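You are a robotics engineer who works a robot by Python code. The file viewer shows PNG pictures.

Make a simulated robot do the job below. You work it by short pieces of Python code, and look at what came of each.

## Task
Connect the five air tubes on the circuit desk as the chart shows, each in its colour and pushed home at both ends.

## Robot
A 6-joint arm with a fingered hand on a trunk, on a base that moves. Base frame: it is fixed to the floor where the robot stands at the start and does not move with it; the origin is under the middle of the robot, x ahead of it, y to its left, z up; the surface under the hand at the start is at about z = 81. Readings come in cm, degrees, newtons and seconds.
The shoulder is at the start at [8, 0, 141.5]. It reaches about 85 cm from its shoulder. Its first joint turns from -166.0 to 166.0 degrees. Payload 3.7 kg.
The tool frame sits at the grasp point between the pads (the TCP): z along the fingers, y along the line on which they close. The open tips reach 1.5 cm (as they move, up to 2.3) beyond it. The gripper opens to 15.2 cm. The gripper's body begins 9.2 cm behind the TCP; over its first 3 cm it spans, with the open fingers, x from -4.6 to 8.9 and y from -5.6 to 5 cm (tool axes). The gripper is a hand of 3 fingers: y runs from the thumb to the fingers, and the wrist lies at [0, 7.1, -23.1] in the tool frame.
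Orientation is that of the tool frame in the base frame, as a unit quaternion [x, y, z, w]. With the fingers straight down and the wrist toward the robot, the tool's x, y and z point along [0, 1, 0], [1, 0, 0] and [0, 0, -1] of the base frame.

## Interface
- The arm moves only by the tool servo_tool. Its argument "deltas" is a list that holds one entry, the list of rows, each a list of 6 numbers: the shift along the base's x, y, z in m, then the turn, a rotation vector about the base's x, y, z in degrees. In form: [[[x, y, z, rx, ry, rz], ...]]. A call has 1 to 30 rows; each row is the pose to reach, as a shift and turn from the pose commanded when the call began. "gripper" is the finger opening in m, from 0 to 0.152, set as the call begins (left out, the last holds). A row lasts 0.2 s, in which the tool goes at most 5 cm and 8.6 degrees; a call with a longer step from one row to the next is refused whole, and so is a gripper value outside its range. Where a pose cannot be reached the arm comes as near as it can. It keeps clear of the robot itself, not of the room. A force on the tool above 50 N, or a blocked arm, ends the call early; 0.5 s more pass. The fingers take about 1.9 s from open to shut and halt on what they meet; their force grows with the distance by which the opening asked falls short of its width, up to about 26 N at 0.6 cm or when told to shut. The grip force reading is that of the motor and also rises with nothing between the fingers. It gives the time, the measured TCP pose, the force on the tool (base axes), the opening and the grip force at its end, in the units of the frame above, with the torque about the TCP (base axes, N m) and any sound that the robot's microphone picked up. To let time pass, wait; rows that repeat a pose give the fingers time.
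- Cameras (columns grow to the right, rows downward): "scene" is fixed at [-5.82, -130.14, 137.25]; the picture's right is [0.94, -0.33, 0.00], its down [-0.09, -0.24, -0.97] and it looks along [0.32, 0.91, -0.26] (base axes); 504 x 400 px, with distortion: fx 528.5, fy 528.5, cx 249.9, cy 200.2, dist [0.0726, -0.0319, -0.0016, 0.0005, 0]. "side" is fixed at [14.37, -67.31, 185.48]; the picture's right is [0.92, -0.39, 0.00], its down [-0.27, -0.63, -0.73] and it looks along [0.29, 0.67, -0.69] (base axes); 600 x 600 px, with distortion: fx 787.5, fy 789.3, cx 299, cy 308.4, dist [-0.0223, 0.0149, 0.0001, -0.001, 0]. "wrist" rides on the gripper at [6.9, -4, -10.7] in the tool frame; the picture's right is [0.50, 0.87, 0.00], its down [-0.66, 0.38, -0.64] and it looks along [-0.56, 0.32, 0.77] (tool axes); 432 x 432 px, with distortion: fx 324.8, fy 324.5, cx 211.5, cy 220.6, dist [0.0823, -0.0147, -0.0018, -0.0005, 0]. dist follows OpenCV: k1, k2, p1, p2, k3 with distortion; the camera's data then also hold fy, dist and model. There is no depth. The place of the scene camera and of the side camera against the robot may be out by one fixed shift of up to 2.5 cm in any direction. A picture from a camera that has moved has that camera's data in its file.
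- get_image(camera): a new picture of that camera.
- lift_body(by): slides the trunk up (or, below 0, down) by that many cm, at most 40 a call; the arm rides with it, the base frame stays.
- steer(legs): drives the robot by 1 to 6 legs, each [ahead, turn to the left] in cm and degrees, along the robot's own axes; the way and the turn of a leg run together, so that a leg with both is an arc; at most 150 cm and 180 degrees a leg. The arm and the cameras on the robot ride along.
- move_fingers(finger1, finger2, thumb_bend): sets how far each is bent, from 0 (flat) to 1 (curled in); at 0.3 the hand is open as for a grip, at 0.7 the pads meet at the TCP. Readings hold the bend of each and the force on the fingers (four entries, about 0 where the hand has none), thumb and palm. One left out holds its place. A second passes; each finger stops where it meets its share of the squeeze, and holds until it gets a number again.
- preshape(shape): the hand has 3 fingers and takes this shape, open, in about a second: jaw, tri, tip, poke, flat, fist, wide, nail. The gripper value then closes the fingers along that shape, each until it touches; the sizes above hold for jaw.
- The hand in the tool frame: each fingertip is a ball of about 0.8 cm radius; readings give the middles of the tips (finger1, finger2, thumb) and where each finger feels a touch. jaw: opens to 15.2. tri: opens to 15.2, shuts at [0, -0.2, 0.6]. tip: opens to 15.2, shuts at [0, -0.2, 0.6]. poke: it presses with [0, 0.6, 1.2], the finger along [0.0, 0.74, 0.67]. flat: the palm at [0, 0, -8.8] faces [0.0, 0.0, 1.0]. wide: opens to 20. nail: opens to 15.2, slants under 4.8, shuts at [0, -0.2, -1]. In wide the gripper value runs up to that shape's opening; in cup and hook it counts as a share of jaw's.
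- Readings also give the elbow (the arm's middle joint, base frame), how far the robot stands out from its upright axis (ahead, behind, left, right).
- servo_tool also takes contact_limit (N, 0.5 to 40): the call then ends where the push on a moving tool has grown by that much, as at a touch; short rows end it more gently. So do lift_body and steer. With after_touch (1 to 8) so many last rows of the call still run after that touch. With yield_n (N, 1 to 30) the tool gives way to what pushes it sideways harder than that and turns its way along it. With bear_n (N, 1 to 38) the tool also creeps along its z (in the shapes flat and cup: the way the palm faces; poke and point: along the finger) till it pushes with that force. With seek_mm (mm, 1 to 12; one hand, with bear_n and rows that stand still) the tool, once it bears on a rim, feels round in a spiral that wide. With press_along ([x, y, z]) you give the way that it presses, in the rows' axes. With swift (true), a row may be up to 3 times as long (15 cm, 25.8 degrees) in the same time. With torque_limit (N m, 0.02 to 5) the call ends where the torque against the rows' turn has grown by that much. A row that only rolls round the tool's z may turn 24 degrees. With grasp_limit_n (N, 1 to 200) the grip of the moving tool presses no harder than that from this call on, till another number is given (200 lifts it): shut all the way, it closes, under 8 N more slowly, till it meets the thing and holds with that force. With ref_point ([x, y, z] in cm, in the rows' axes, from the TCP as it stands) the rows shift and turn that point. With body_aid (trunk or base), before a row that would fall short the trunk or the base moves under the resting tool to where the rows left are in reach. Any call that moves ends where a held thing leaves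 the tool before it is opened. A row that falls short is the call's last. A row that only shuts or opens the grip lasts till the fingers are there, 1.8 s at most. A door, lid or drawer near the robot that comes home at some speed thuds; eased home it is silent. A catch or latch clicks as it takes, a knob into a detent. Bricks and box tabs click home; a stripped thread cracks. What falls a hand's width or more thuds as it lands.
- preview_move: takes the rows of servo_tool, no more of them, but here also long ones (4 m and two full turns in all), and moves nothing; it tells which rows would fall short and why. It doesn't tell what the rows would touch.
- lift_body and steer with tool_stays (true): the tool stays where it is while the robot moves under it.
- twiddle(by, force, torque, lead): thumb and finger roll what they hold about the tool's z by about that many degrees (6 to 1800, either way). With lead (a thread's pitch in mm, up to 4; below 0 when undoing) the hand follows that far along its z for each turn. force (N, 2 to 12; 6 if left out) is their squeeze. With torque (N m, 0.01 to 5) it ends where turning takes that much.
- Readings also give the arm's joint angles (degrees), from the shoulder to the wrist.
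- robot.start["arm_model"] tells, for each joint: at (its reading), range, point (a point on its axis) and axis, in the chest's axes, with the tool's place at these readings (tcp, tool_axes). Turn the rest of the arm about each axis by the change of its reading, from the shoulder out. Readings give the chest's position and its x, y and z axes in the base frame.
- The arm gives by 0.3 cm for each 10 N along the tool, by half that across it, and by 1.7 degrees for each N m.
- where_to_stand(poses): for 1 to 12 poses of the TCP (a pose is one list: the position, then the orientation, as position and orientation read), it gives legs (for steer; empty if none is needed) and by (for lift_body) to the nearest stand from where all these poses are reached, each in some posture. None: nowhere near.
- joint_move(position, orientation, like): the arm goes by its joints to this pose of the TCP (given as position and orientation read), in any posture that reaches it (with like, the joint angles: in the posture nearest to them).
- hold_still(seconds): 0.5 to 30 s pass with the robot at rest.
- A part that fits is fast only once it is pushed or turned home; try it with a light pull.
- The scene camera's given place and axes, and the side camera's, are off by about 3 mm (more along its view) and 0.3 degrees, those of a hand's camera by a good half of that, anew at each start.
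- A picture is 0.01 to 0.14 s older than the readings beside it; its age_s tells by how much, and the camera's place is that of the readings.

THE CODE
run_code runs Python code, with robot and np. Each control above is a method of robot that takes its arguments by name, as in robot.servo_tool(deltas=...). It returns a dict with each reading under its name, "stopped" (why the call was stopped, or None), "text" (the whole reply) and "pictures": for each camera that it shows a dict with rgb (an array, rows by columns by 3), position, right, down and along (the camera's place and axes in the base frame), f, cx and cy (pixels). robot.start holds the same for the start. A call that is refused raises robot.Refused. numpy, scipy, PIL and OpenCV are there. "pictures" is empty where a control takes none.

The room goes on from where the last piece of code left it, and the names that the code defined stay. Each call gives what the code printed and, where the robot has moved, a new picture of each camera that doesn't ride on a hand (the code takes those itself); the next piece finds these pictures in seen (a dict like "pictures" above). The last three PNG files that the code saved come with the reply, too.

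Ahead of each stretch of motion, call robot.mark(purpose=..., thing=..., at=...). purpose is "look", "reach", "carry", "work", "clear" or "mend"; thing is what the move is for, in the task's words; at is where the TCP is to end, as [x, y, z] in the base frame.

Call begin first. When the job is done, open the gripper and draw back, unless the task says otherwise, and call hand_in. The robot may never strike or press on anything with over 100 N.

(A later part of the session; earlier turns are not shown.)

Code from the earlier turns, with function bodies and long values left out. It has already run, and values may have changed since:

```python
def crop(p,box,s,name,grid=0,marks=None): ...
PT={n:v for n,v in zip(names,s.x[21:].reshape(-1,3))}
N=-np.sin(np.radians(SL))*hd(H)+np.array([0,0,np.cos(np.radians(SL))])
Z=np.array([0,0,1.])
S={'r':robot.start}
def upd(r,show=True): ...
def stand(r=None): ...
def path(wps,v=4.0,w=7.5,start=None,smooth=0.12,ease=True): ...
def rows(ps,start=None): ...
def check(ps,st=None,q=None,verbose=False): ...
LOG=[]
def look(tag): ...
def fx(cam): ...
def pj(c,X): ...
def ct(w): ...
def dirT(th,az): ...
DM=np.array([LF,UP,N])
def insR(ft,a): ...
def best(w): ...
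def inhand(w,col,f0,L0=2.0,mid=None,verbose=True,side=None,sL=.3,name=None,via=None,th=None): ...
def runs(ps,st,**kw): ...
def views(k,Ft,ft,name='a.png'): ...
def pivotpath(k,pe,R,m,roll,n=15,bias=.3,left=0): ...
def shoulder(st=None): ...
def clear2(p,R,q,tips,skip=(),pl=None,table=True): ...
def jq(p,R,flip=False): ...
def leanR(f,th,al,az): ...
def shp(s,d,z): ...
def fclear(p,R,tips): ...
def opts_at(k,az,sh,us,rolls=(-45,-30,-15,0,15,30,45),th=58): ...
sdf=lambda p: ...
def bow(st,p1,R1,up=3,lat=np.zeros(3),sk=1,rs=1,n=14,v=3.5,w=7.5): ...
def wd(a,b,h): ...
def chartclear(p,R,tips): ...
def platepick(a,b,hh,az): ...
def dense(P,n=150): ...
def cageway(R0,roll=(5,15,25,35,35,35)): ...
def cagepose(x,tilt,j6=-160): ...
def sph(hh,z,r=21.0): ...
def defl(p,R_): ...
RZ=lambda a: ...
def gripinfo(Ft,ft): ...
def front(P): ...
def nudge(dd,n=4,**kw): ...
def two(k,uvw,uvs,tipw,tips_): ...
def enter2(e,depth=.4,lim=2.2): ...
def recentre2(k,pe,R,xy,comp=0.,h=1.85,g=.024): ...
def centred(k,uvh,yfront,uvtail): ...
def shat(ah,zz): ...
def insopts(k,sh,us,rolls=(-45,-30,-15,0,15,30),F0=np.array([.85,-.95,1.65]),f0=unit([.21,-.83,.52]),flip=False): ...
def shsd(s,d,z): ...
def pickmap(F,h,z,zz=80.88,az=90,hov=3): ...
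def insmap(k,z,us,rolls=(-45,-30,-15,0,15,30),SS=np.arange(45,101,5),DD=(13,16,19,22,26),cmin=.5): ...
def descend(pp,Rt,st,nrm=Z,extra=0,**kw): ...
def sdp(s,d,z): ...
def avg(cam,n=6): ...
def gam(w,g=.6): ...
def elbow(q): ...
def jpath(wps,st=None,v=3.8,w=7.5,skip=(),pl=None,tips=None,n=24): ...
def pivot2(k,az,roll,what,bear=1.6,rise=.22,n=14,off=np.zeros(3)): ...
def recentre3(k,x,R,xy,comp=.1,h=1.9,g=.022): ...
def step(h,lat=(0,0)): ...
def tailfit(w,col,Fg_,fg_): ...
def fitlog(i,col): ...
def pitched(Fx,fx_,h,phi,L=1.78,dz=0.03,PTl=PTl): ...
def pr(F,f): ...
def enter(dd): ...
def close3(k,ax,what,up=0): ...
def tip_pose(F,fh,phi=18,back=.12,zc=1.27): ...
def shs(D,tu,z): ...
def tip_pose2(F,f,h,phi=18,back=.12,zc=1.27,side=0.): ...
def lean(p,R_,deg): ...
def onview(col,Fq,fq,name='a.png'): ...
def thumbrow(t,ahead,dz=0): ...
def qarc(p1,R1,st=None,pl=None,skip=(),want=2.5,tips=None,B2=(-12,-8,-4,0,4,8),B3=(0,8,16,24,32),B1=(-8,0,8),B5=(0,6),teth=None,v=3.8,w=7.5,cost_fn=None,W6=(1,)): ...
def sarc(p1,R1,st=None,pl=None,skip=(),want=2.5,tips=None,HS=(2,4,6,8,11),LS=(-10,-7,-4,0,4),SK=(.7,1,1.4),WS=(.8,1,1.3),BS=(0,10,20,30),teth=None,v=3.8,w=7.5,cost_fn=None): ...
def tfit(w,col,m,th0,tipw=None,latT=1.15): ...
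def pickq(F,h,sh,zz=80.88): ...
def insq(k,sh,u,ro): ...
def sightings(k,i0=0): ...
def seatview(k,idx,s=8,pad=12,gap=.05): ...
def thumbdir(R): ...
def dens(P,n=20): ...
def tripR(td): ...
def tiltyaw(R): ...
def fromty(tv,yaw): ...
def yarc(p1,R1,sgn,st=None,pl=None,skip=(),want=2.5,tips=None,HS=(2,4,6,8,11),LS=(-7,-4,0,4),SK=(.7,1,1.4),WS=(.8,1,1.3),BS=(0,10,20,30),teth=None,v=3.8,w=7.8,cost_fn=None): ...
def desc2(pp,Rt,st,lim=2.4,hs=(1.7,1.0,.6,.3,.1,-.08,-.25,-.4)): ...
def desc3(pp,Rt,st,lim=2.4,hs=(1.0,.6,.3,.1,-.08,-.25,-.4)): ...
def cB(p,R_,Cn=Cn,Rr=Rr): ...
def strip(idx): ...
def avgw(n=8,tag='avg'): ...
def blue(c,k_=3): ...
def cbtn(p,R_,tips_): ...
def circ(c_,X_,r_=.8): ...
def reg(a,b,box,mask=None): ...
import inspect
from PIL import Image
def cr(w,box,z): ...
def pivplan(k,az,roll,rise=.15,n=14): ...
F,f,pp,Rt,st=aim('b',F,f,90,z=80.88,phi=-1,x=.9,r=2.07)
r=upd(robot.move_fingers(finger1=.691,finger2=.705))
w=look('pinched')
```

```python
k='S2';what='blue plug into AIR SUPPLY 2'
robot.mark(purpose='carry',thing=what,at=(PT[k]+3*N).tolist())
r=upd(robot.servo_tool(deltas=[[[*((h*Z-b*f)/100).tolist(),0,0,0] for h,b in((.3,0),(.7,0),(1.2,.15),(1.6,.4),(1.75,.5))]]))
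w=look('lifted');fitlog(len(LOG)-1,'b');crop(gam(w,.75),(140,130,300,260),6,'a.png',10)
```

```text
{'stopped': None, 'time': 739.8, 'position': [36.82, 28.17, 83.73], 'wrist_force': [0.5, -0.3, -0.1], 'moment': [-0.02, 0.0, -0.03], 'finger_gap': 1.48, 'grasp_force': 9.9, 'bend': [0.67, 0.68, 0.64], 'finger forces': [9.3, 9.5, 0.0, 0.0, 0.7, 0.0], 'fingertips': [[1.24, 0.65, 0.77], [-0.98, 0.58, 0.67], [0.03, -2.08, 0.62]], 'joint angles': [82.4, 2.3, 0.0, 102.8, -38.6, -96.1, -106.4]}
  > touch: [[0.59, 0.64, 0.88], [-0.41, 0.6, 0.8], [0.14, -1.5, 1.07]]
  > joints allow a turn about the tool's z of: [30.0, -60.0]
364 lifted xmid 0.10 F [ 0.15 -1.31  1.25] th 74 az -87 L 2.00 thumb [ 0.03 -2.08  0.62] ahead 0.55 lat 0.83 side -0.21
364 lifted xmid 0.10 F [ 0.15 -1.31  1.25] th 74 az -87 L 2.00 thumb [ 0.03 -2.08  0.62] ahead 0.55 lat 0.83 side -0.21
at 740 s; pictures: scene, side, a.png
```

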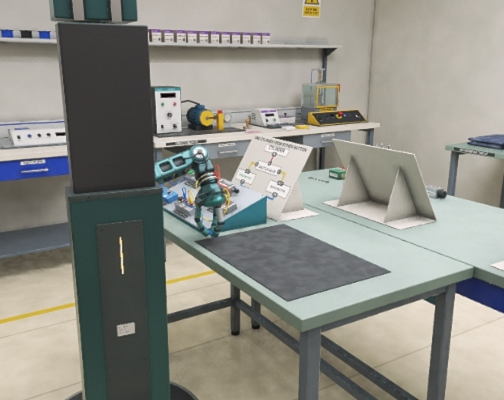

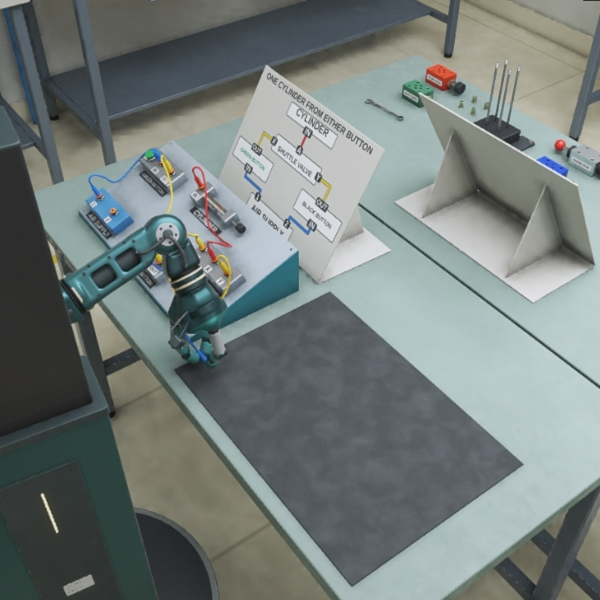

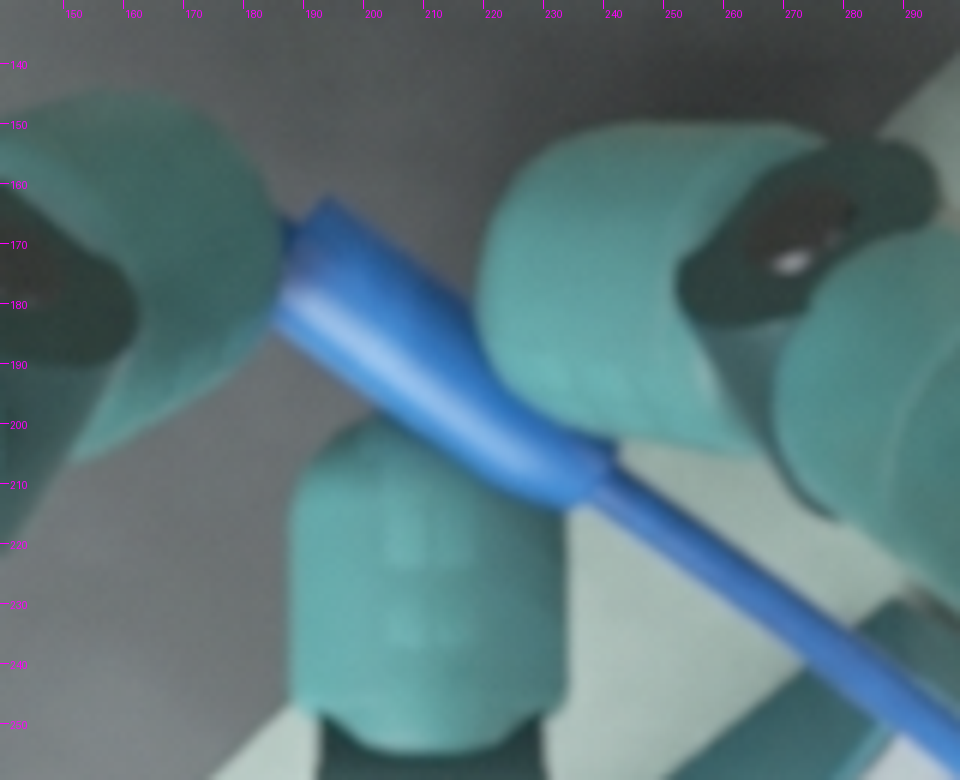

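```python
for i,cl in ((177,'y'),(197,'y'),(220,'b'),(240,'b'),(285,'y'),(319,'b'),(335,'b')):
    try: fitlog(i,cl)
    except Exception as e: print(i,e)
ims=[crop(gam(LOG[i],.75),(170,150,260,230),5,None,10) for i in (177,197,220,240,285,319,335,364)]
o=Image.new('RGB',(1800,800))
for j,im in enumerate(ims): o.paste(im,((j%4)*450,(j//4)*400))
o.save('a.png')
ims=[crop(gam(LOG[i],.75),(170,150,260,230),5,None,10) for i in (178,198,221,241,288,290,336,341)]
o=Image.new('RGB',(1800,800))
for j,im in enumerate(ims): o.paste(im,((j%4)*450,(j//4)*400))
o.save('b.png')
```

```text
177 lifted xmid 0.19 F [ 0.48 -1.33  0.78] th 80 az -82 L 1.91 thumb [-0.02 -2.02  0.65] ahead 0.58 lat 0.64 side -0.94
177 lifted xmid 0.19 F [ 0.35 -1.29  1.05] th 73 az -86 L 1.88 thumb [-0.02 -2.02  0.65] ahead 0.55 lat 0.73 side -0.61
197 lifted xmid 0.15 F [ 0.2  -1.08  1.6 ] th 64 az -86 L 1.92 thumb [ 0.02 -2.09  0.61] ahead 0.47 lat 1.34 side -0.20
197 lifted xmid 0.15 F [ 0.2  -1.08  1.6 ] th 64 az -86 L 1.92 thumb [ 0.02 -2.09  0.61] ahead 0.47 lat 1.34 side -0.20
220 lifted xmid 0.20 F [ 0.3  -1.07  1.48] th 64 az -84 L 1.80 thumb [ 0.11 -2.01  0.67] ahead 0.46 lat 1.17 side -0.24
220 lifted xmid 0.20 F [ 0.28 -1.07  1.51] th 63 az -84 L 1.82 thumb [ 0.11 -2.01  0.67] ahead 0.43 lat 1.20 side -0.22
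240 lifted xmid 0.05 F [ 0.17 -1.09  1.28] th 67 az -88 L 1.84 thumb [-0.02 -2.16  0.72] ahead 0.76 lat 0.95 side -0.25
240 lifted xmid 0.05 F [ 0.17 -1.09  1.27] th 67 az -88 L 1.84 thumb [-0.02 -2.16  0.72] ahead 0.76 lat 0.95 side -0.25
285 lifted xmid 0.13 F [ 0.26 -1.23  1.33] th 70 az -86 L 1.92 thumb [ 0.01 -2.13  0.63] ahead 0.59 lat 1.01 side -0.33
285 lifted xmid 0.13 F [ 0.26 -1.23  1.33] th 70 az -86 L 1.92 thumb [ 0.01 -2.13  0.63] ahead 0.59 lat 1.01 side -0.33
319 lifted xmid 0.12 F [ 0.25 -1.19  1.35] th 69 az -87 L 1.89 thumb [-0.03 -2.02  0.6 ] ahead 0.49 lat 1.04 side -0.33
319 lifted xmid 0.12 F [ 0.25 -1.19  1.35] th 69 az -87 L 1.89 thumb [-0.03 -2.02  0.6 ] ahead 0.49 lat 1.04 side -0.33
335 lifted xmid 0.11 F [ 0.18 -1.26  1.29] th 70 az -86 L 2.03 thumb [-0.05 -2.15  0.49] ahead 0.55 lat 1.08 side -0.25
335 lifted xmid 0.11 F [ 0.18 -1.26  1.29] th 70 az -86 L 2.03 thumb [-0.05 -2.15  0.49] ahead 0.55 lat 1.08 side -0.25
at 740 s; pictures: a.png, b.png
```

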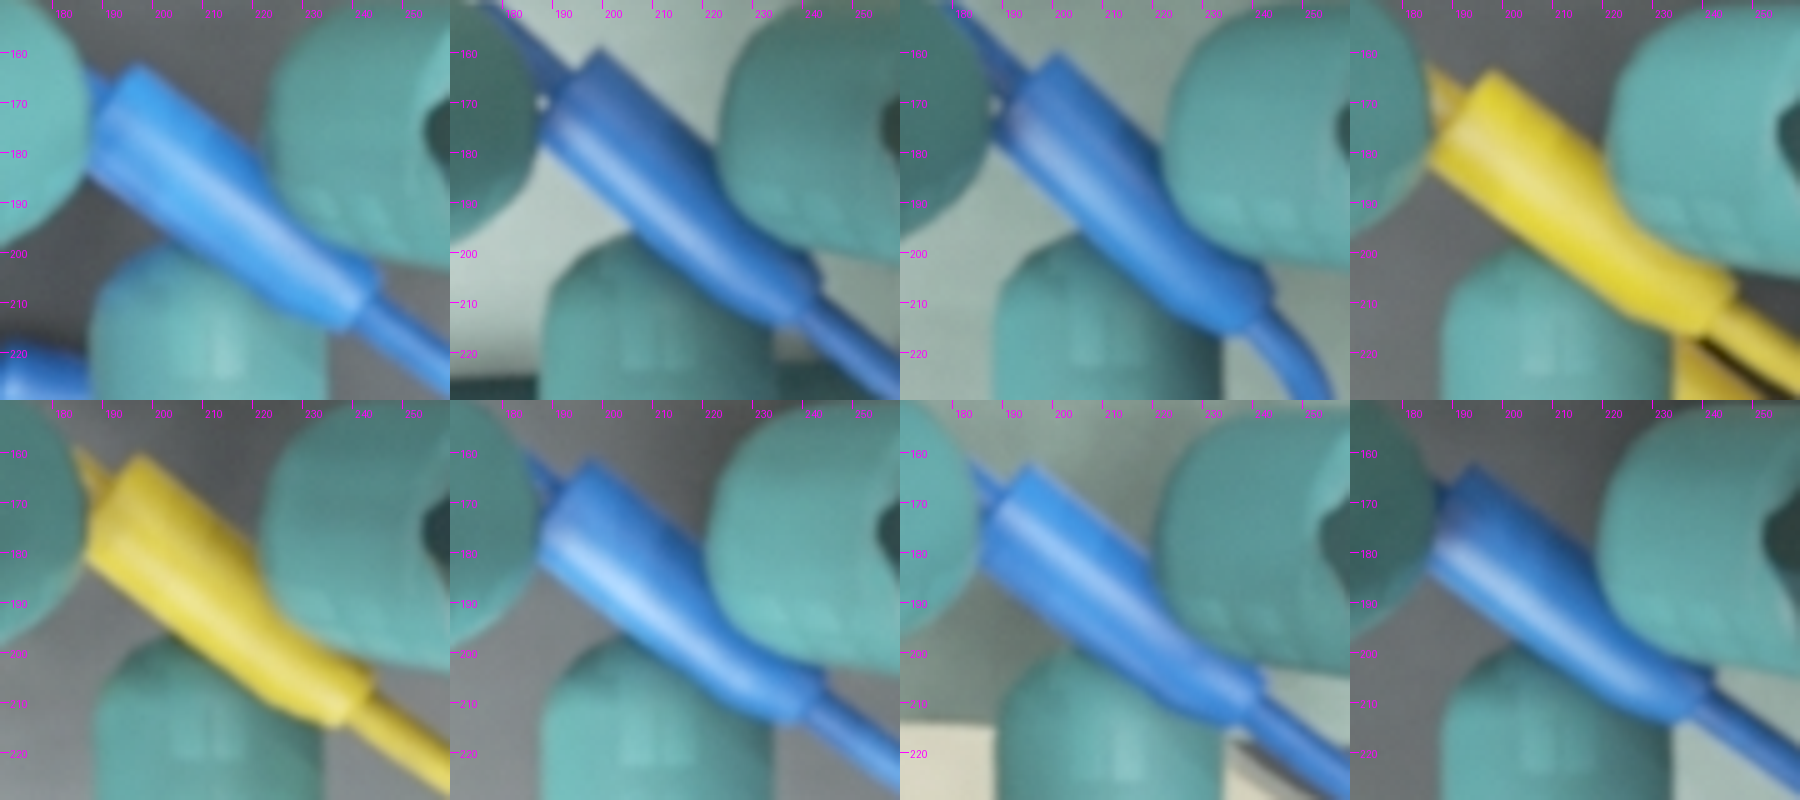

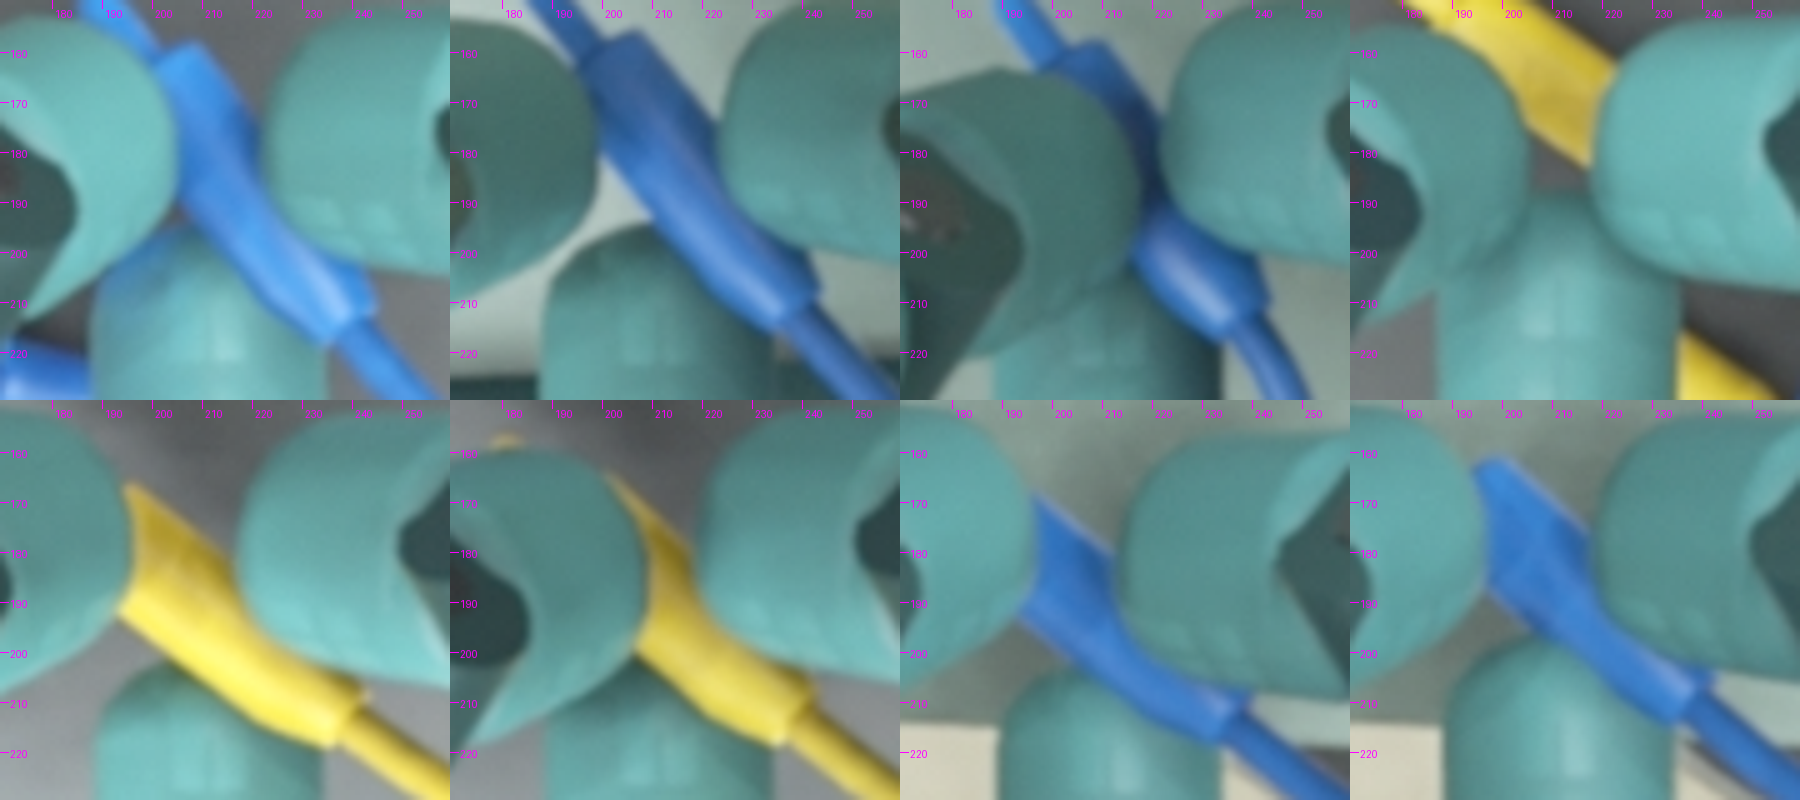

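```python
r=upd(robot.move_fingers(thumb_bend=.68))
w=avgw(3,'swung');crop(gam(w,.75),(140,130,300,260),6,'a.png',10)
```

```text
{'stopped': None, 'time': 741.1, 'position': [36.83, 28.17, 83.73], 'wrist_force': [-0.2, 0.5, -0.8], 'moment': [0.0, -0.02, 0.0], 'finger_gap': 0.98, 'grasp_force': 4.2, 'bend': [0.67, 0.68, 0.65], 'finger forces': [4.1, 4.1, 0.1, 0.0, 0.0, 0.0], 'fingertips': [[1.1, 0.66, 0.84], [-0.89, 0.49, 0.8], [0.06, -1.59, 0.44]], 'joint angles': [82.4, 2.3, 0.0, 102.8, -38.6, -96.1, -106.4]}
  > mean force: [-0.32, -0.02, -0.1]
  > touch: [[0.6, 0.65, 0.81], [-0.42, 0.64, 0.72], -]
at 741 s; pictures: scene, side, a.png
```

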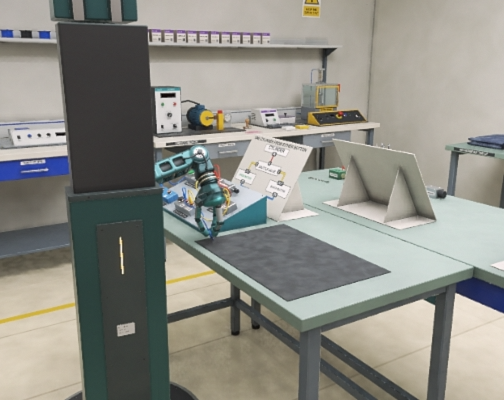

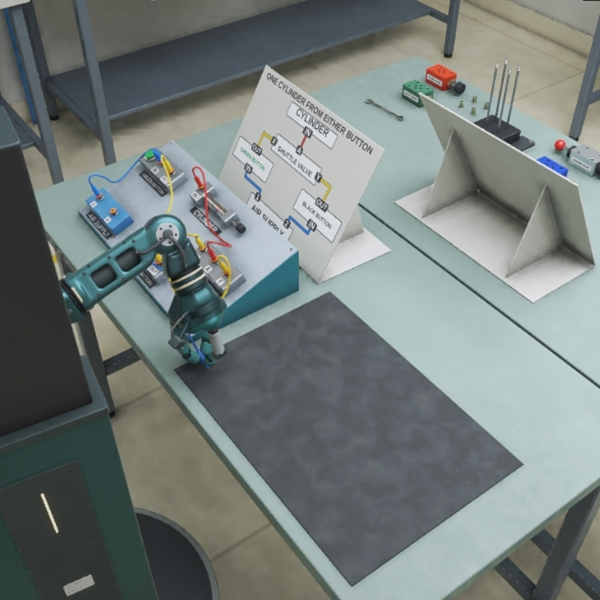

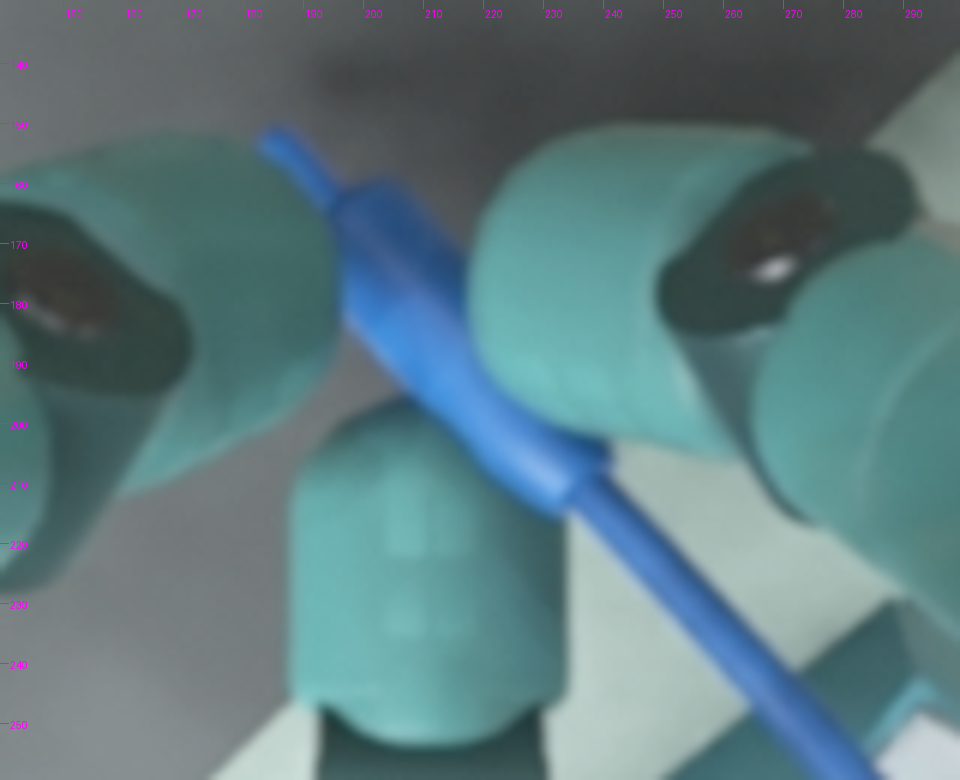

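```python
m=np.array([.09,.62,.79])
for th0 in (45,55):
    Ft,ft=inhand(w,'b',dirT(th0,-87),L0=2.05,mid=m,name='a.png')
    print(pj(ct(w),Ft+.96*ft));gripinfo(Ft,ft)
sd_=fx('side');crop(sd_,(175,320,235,380),14,'b.png',5,marks=pj(sd_,best(w)[0]+np.array([Ft,Ft+.96*ft,Ft-2.8*ft])@best(w)[1].T))
```

```text
F [ 0.07 -0.8   2.17] tip [ 0.07 -1.4   2.77] theta 45.0 az -89.3 L 1.98 off [0.04 0.02 0.02]
[[184.87 152.51]]
ahead of sleeve front -1.97 lateral 1.05
ahead of sleeve front -1.89 lateral 0.94
ahead of sleeve front -0.66 lateral 1.78
F [ 0.07 -0.8   2.17] tip [ 0.07 -1.4   2.77] theta 45.0 az -89.3 L 1.98 off [0.04 0.02 0.02]
[[184.87 152.51]]
ahead of sleeve front -1.97 lateral 1.05
ahead of sleeve front -1.89 lateral 0.94
ahead of sleeve front -0.66 lateral 1.78
at 741 s; pictures: a.png, b.png
```

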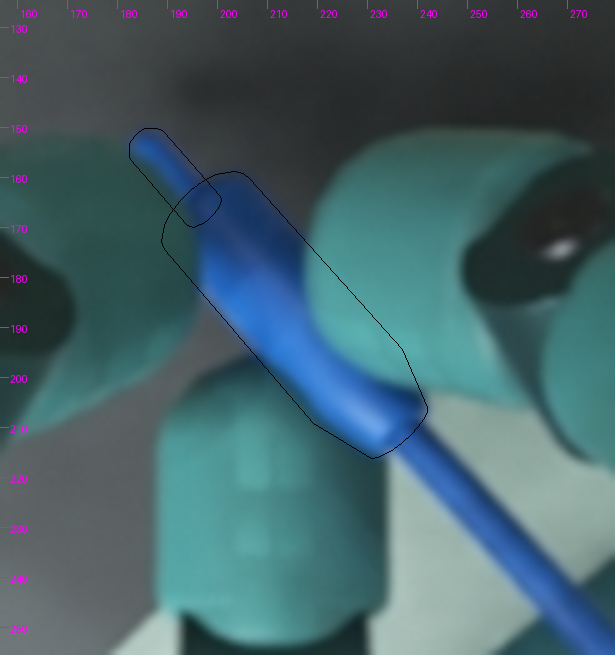

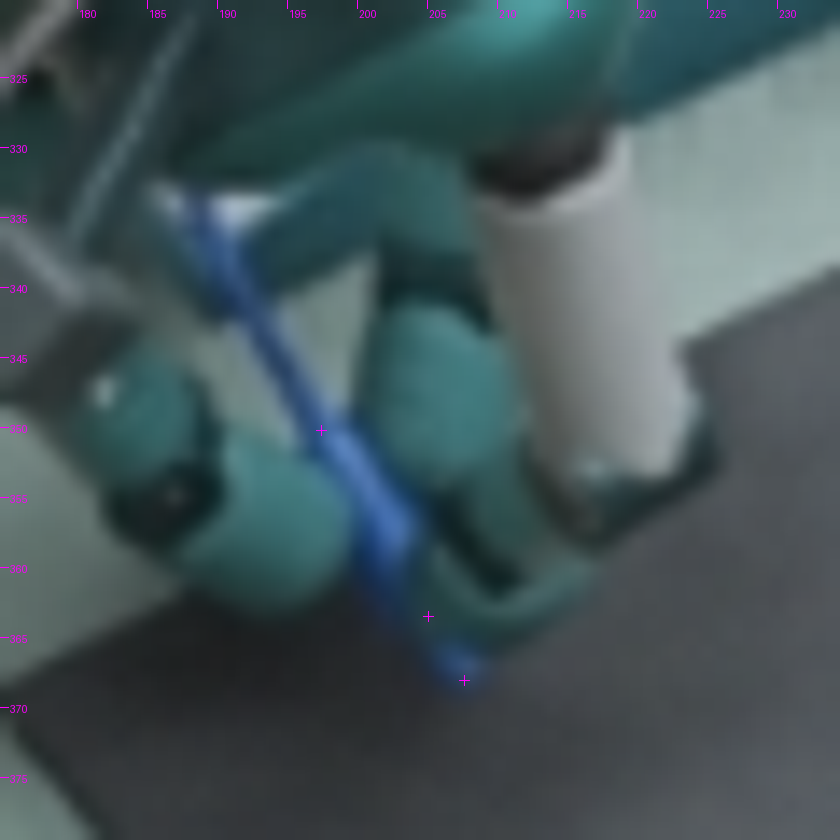

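```python
r=upd(robot.move_fingers(finger1=.694,finger2=.7095))
w=avgw(3,'swung');crop(gam(w,.75),(140,130,300,260),6,'b.png',10)
tc=np.array(r['fingertips']);m=(tc[0]+tc[1])/2+np.array([-.02,.03,0]);print(m)
Ft,ft=inhand(w,'b',dirT(45,-87),L0=2.0,mid=m,name='a.png')
print(pj(ct(w),Ft+.96*ft));gripinfo(Ft,ft)
```

```text
{'stopped': None, 'time': 742.1, 'position': [36.83, 28.17, 83.73], 'wrist_force': [-0.6, -1.1, 0.2], 'moment': [-0.05, -0.01, -0.03], 'finger_gap': 0.72, 'grasp_force': 8.2, 'bend': [0.67, 0.7, 0.68], 'finger forces': [7.7, 7.7, 0.0, 0.1, 0.4, 0.0], 'fingertips': [[1.13, 0.66, 0.57], [-0.81, 0.4, 0.46], [-0.03, -1.17, 0.54]], 'joint angles': [82.4, 2.3, 0.0, 102.8, -38.6, -96.1, -106.4]}
  > mean force: [-0.2, -0.25, -0.13]
  > touch: [[0.68, 0.66, 0.61], [-0.22, 0.53, 0.5], [0.09, -0.73, 1.18]]
[0.14 0.56 0.52]
F [ 0.24 -0.85  1.84] tip [ 0.29 -1.47  2.42] theta 47.1 az -86.0 L 1.94 off [-0.01 -0.01 -0.01]
[[185.23 151.81]]
ahead of sleeve front -1.92 lateral 0.99
ahead of sleeve front -1.91 lateral 0.97
ahead of sleeve front -0.66 lateral 1.20
at 742 s; pictures: scene, side, b.png, a.png
```

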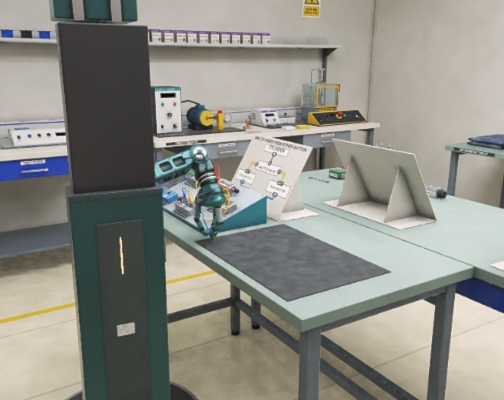

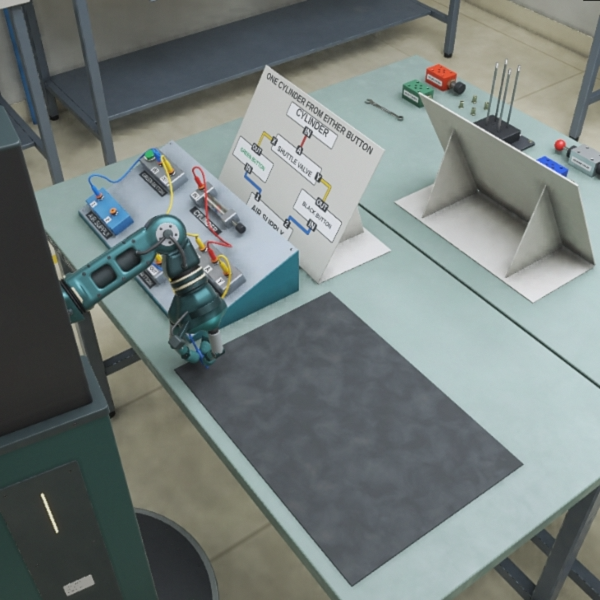

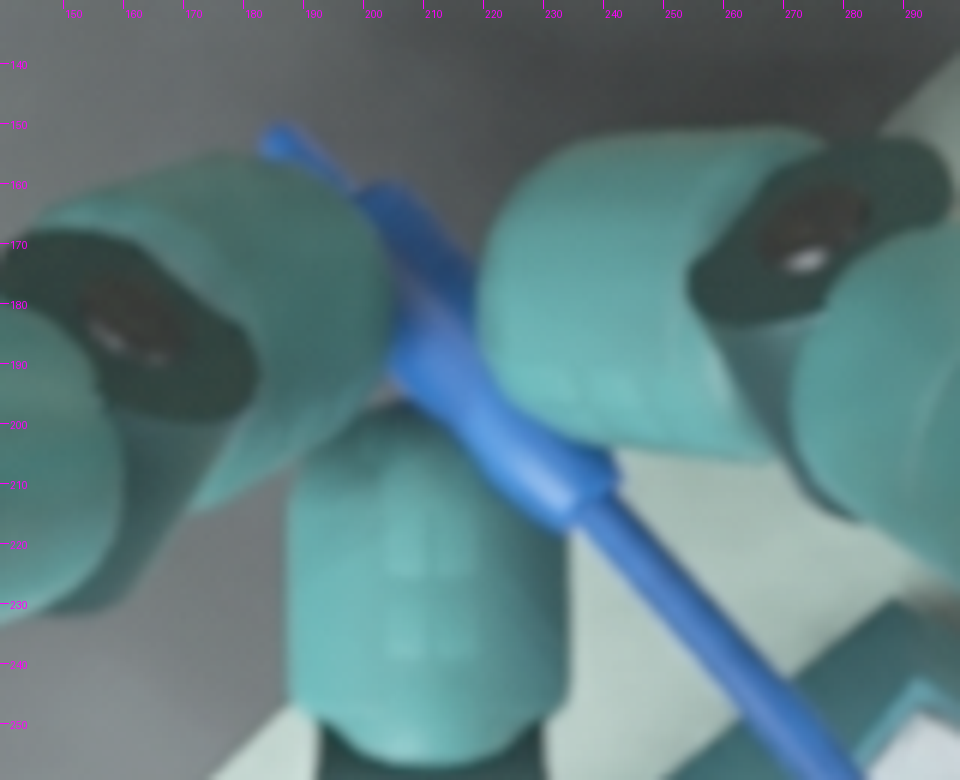

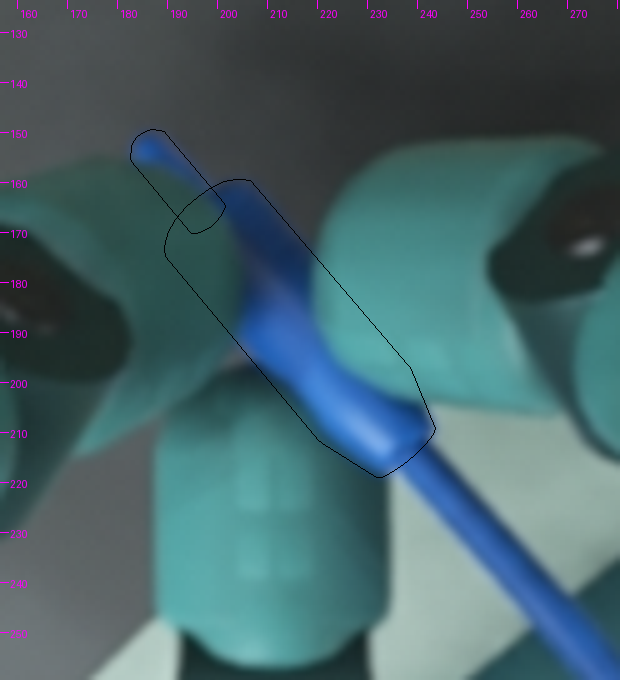

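```python
tips=S['r']['fingertips']
for u in (155,160,165,170,175):
    Ri=insR(ft,u);ph=PT[k]+1.3*N-Ri@(Ft+.96*ft);q=jq(ph,Ri)
    p2=PT[k]-.33*N-Ri@(Ft+.96*ft)
    o=[]
    for ro in (-30,-45,-60):
        pv=pivotpath(k,p2,Ri,m,ro,n=6);Q=np.array([jq(*x) for x in pv+[(pv[-1][0]+5*N,pv[-1][1])]])
        o.append((ro,round(thumbdir(pv[-1][1])),np.nanmin(Q[:,2]).round(),np.nanmin(Q[:,4]).round(),np.nanmax(Q[:,5]).round(),min(clear2(*x,jq(*x),tips,[k]) for x in pv)))
    print(u,q.round(),tiltyaw(Ri)[1].round(),round(thumbdir(Ri)),clear2(p2,Ri,q,tips,[k]),o)
```

```text
155 [ 13.  30.  60. -26. -86.  92.] -12.0 161 (np.float64(0.9854449454253931), 'archS1') [(-30, 129, np.float64(57.0), np.float64(-97.0), np.float64(100.0), (np.float64(0.8893883224273813), 'archS1')), (-45, 114, np.float64(56.0), np.float64(-88.0), np.float64(112.0), (np.float64(0.8386982512257493), 'archS1')), (-60, 99, np.float64(55.0), np.float64(-84.0), np.float64(125.0), (np.float64(0.7917129621140238), 'archS1'))]
160 [ 13.  28.  64. -26. -87.  86.] -6.0 166 (np.float64(1.0965356248684943), 'box0') [(-30, 134, np.float64(61.0), np.float64(-100.0), np.float64(96.0), (np.float64(1.0399903799688872), 'archS1')), (-45, 119, np.float64(60.0), np.float64(-91.0), np.float64(108.0), (np.float64(0.9849046331596771), 'archS1')), (-60, 104, np.float64(59.0), np.float64(-86.0), np.float64(121.0), (np.float64(0.9623823958011404), 'archS1'))]
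165 [ 14.  26.  67. -26. -87.  81.] -0.0 171 (np.float64(1.0965356248685032), 'box0') [(-30, 139, np.float64(64.0), np.float64(-103.0), np.float64(92.0), (np.float64(1.154560316075915), 'box0')), (-45, 124, np.float64(63.0), np.float64(-94.0), np.float64(104.0), (np.float64(1.0634881672730117), 'archS1')), (-60, 109, np.float64(62.0), np.float64(-88.0), np.float64(116.0), (np.float64(0.9987425005582107), 'archS1'))]
170 [ 14.  23.  71. -26. -88.  75.] 5.0 176 (np.float64(1.0965356248684952), 'box0') [(-30, 144, np.float64(67.0), np.float64(-105.0), np.float64(88.0), (np.float64(1.1545603160759101), 'box0')), (-45, 129, np.float64(67.0), np.float64(-97.0), np.float64(100.0), (np.float64(1.154560316075896), 'box0')), (-60, 114, np.float64(65.0), np.float64(-89.0), np.float64(112.0), (np.float64(1.0897910571287965), 'archS1'))]
175 [ 14.  21.  74. -26. -88.  69.] 11.0 -179 (np.float64(1.0965356248685076), 'box0') [(-30, 149, np.float64(70.0), np.float64(-108.0), np.float64(84.0), (np.float64(1.1545603160759217), 'box0')), (-45, 134, np.float64(69.0), np.float64(-100.0), np.float64(96.0), (np.float64(1.1545603160759221), 'box0')), (-60, 119, np.float64(68.0), np.float64(-91.0), np.float64(108.0), (np.float64(1.1545603160759292), 'box0'))]
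at 742 s; pictures: none, as the robot has not moved
```

```python
u=165;Ri=insR(ft,u);ph=PT[k]+1.3*N-Ri@(Ft+.96*ft)
T0=PT['Bin']+2.9*N;d0=np.linalg.norm(best(LOG[-1])[0]-T0);print(d0)
ps,st=yarc(ph,Ri,-1,pl=(Ft,ft),skip=[k],want=3.0,HS=(6,8,11),LS=(-7,-4,0),BS=(0,10,20,30,40,55),teth=(T0,d0+.2),v=3.4,w=7.0)
print(len(ps));print([tuple(np.round(sdf(p)).astype(int).tolist())+(round(p[2]),) for p,R_ in ps[::2]])
print([round(float(np.linalg.norm(p+R_@(Ft-2.8*ft)-T0)),1) for p,R_ in ps[::2]])
print([((R_@-ft)@DM.T).round(1).tolist() for p,R_ in ps[::2]])
```

```text
29.375531519759924
81 candidates; yaw -111
bow 6 -7 1 1 40 len 49 cost 51 j5 [-98.0, -100.0, -102.0, -104.0, -104.0, -103.0, -101.0, -99.0, -97.0, -95.0, -95.0, -95.0, -95.0, -94.0, -92.0, -87.0]
[(2.3, 'table'), (3.9, 'table'), (5.4, 'table'), (6.7, 'table'), (7.9, 'table'), (6.6, 'archBout'), (5.6, 'archBout'), (4.6, 'archBout'), (4.6, 'archBout'), (4.1, 'archBin'), (4.2, 'archBin'), (4.7, 'archBin'), (5.1, 'bbtn'), (4.8, 'box0'), (3.2, 'box0'), (2.0, 'box0')]
rows 24 worst 0.0 maxstep 12.0 min [  13.  -25.   67.  -46. -104. -106.] max [ 82.  26. 128. -26. -87.  81.] end [ 14.  26.  67. -26. -87.  81.]
[[-10, -14, -2], [-8, -14, 0], [-5, -15, 2], [-2, -15, 4], [1, -15, 5], [4, -15, 7], [7, -15, 8], [11, -15, 9], [16, -14, 9], [22, -13, 8], [28, -11, 6], [33, -9, 4]]
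24
[(60, -8, 84), (63, -7, 85), (65, -6, 87), (68, -5, 88), (71, -4, 90), (74, -3, 91), (78, -2, 92), (82, -2, 93), (87, -3, 93), (93, -5, 93), (98, -8, 92), (103, -10, 91)]
[27.8, 25.4, 22.8, 20.3, 18.0, 15.8, 13.8, 11.9, 10.0, 9.3, 11.5, 15.2]
[[0.7, 0.2, 0.7], [0.7, 0.1, 0.7], [0.7, 0.1, 0.7], [0.7, 0.0, 0.7], [0.6, -0.0, 0.8], [0.5, -0.1, 0.8], [0.4, -0.1, 0.9], [0.3, -0.1, 1.0], [0.1, -0.1, 1.0], [-0.0, -0.1, 1.0], [-0.0, -0.0, 1.0], [-0.0, -0.0, 1.0]]
at 742 s; pictures: none, as the robot has not moved
```

```python
robot.mark(purpose='carry',thing=what,at=ph.tolist())
r=runs(ps,st)
w,c,sd_,sc_=views(k,Ft,ft)
crop(gam(w,.8),(0,0,432,432),2,'b.png')
```

```text
{'stopped': None, 'time': 744.8, 'position': [29.61, 39.39, 90.26], 'wrist_force': [-0.7, 0.7, -0.3], 'moment': [-0.02, 0.0, -0.01], 'finger_gap': 0.72, 'grasp_force': 7.4, 'bend': [0.67, 0.7, 0.68], 'finger forces': [7.9, 7.8, 0.1, 0.0, 0.1, 0.0], 'fingertips': [[1.13, 0.66, 0.57], [-0.81, 0.4, 0.46], [-0.03, -1.17, 0.54]], 'joint angles': [40.0, -23.0, 0.0, 128.0, -44.4, -103.8, -20.9]}
  > touch: [[0.74, 0.59, 0.61], [-0.27, 0.5, 0.45], -]
  > out of reach, approached as far as the arm can: row 11 (row 11: the arm would meet the robot's body; short by 1.9 cm and 7.0 degrees)
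  > joints allow a turn about the tool's z of: [210.0, 0.0]
tip-port (a,b,h) [-33.04  -7.25   3.78] dir [-0.6   0.02 -0.8 ]
[[185.2, 151.8], [198.0, 167.0], [635.9, 179.4]]
[[152.4, 308.0], [149.0, 304.0], [112.3, 210.4]]
[[185.9, 211.0], [184.3, 208.7], [168.3, 190.7]]
at 745 s; pictures: scene, side, a.png, b.png
```

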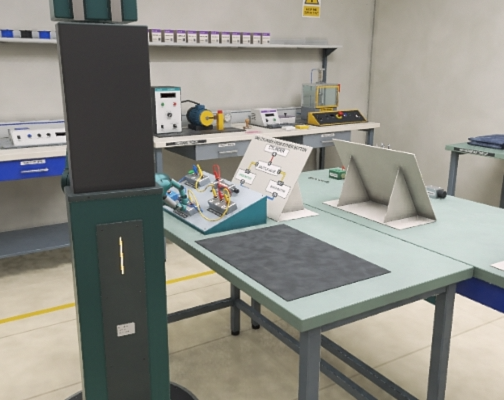

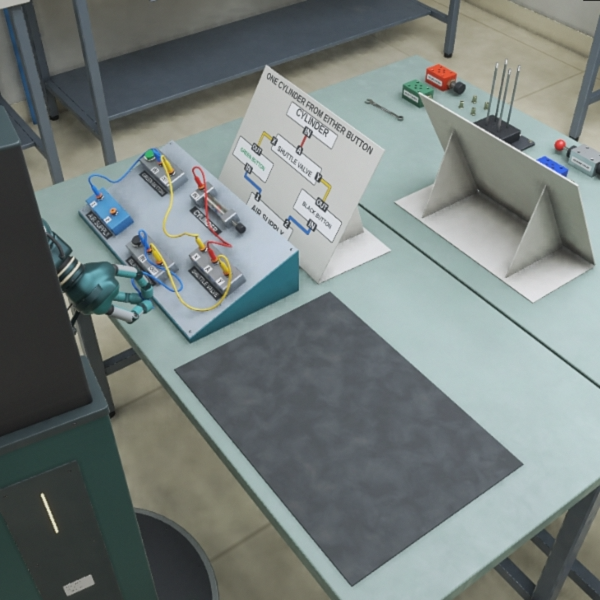

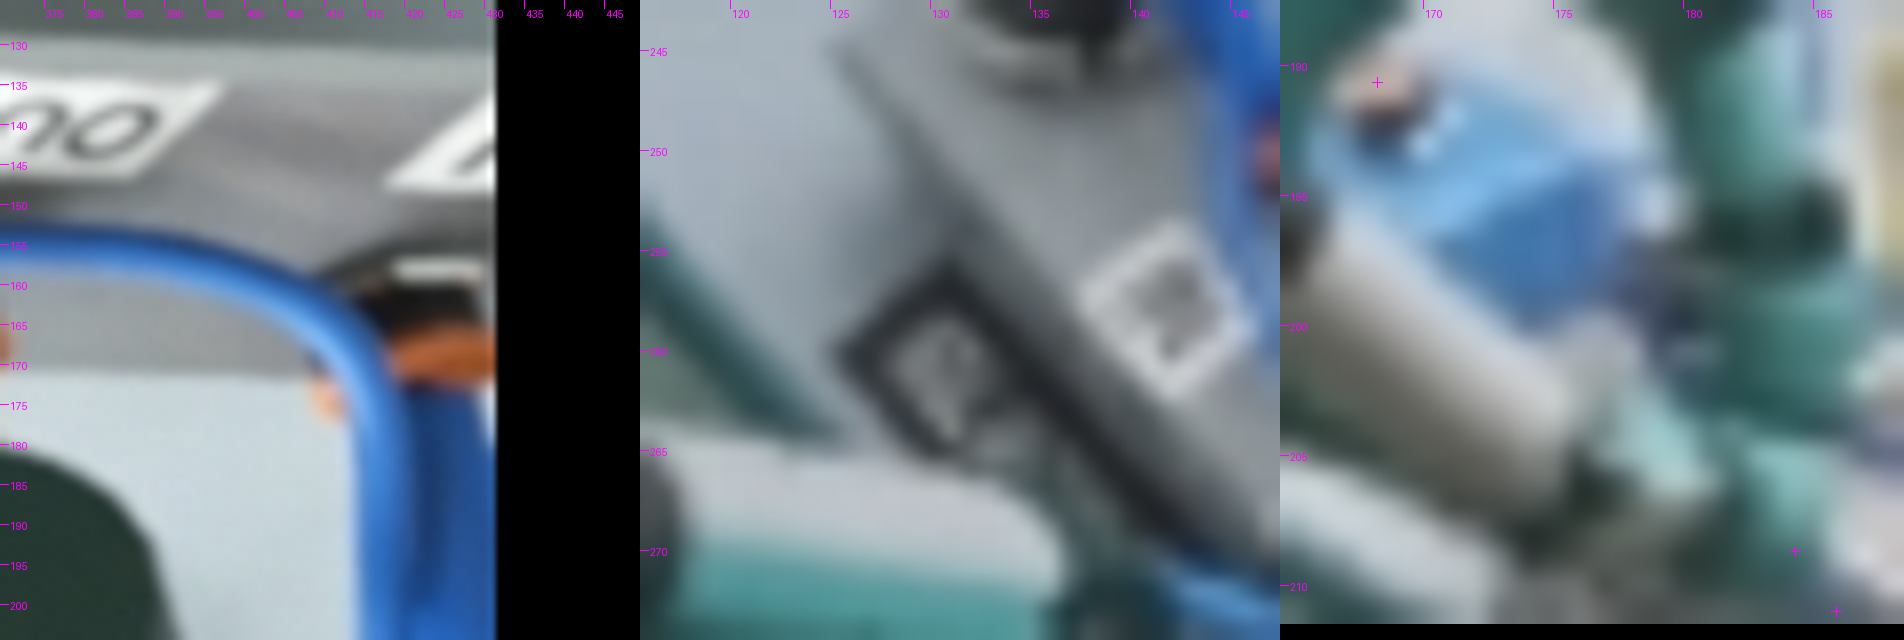

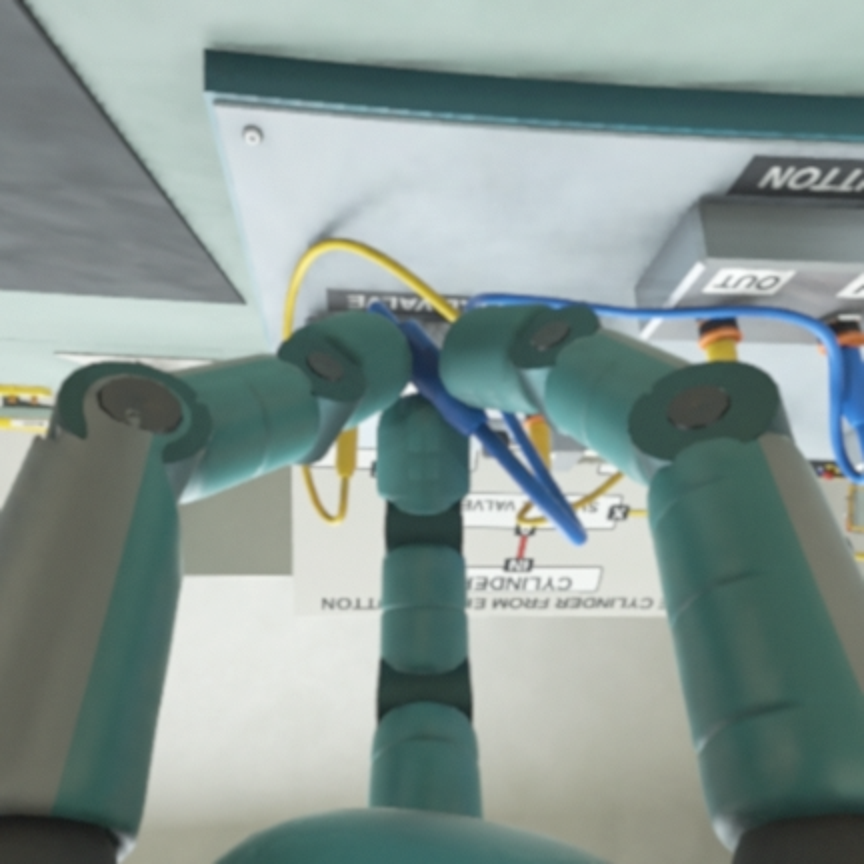

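```python
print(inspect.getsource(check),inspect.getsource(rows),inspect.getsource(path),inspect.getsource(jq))
print(S['r']['text'])
print(stand(),shoulder(),sdf(shoulder()))
Qo=np.array([jq(*x) for x in ps]);print(Qo.round())
```

```text
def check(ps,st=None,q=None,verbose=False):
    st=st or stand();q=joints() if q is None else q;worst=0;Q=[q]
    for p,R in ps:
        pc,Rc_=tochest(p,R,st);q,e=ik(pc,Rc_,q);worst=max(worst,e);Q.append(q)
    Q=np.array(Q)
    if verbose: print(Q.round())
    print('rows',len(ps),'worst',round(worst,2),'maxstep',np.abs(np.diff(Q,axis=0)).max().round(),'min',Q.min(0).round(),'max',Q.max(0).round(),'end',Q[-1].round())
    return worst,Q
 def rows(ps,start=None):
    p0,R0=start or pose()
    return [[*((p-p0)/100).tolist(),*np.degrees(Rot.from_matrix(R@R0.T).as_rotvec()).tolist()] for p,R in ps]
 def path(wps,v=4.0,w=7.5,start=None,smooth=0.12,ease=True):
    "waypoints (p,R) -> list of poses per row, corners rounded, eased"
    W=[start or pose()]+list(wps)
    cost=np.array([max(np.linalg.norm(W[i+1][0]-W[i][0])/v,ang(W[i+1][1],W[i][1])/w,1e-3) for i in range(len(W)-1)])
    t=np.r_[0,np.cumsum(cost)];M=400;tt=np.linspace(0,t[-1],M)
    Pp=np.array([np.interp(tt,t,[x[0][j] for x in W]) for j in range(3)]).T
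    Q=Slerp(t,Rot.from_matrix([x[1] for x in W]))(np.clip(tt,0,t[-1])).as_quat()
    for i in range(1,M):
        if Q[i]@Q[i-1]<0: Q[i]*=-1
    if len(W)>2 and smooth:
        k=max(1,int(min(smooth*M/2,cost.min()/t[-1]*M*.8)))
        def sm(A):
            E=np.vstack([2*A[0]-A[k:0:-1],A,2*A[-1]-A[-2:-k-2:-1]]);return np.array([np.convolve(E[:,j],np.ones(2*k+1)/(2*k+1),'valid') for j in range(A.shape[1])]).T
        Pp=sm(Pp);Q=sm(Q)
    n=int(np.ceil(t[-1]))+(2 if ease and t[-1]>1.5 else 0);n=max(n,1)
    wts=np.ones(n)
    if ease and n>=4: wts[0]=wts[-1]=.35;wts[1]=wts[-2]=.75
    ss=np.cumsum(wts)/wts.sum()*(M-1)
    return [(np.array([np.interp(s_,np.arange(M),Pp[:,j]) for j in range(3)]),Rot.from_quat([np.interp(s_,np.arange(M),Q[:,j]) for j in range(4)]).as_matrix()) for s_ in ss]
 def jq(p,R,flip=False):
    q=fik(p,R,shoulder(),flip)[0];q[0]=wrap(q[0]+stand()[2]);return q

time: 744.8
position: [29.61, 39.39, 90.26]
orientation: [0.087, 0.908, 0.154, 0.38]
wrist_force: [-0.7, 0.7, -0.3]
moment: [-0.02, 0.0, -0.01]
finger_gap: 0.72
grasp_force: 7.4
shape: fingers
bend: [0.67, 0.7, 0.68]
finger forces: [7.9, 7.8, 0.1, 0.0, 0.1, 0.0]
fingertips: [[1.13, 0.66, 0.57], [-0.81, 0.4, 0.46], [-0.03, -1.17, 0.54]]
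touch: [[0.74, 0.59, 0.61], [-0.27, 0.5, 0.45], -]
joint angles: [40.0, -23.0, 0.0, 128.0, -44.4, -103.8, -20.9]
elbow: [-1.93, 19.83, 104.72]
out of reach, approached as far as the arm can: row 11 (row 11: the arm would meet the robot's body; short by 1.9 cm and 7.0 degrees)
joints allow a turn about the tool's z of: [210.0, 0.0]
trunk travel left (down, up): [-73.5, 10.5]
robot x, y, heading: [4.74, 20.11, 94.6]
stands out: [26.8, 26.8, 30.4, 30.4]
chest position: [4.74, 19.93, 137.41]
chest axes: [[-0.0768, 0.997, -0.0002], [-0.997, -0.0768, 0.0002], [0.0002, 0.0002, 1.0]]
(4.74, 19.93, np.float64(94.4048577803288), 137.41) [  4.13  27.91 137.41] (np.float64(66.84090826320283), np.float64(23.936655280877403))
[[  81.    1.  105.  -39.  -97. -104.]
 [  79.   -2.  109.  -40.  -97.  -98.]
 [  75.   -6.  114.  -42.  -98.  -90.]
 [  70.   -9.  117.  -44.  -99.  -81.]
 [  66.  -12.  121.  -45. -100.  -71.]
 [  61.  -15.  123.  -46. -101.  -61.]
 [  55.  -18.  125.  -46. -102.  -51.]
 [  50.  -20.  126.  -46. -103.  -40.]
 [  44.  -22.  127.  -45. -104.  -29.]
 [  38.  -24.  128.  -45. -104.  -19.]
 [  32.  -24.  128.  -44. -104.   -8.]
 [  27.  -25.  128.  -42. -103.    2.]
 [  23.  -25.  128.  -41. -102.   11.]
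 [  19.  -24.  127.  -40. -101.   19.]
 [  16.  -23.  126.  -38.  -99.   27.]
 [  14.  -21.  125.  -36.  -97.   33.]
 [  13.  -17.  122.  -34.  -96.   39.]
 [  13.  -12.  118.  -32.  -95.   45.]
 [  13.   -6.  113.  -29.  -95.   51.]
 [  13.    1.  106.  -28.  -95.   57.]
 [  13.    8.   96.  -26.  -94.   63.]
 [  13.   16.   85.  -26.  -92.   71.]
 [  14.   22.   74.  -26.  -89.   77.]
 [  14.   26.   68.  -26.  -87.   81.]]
at 745 s; pictures: none, as the robot has not moved
```

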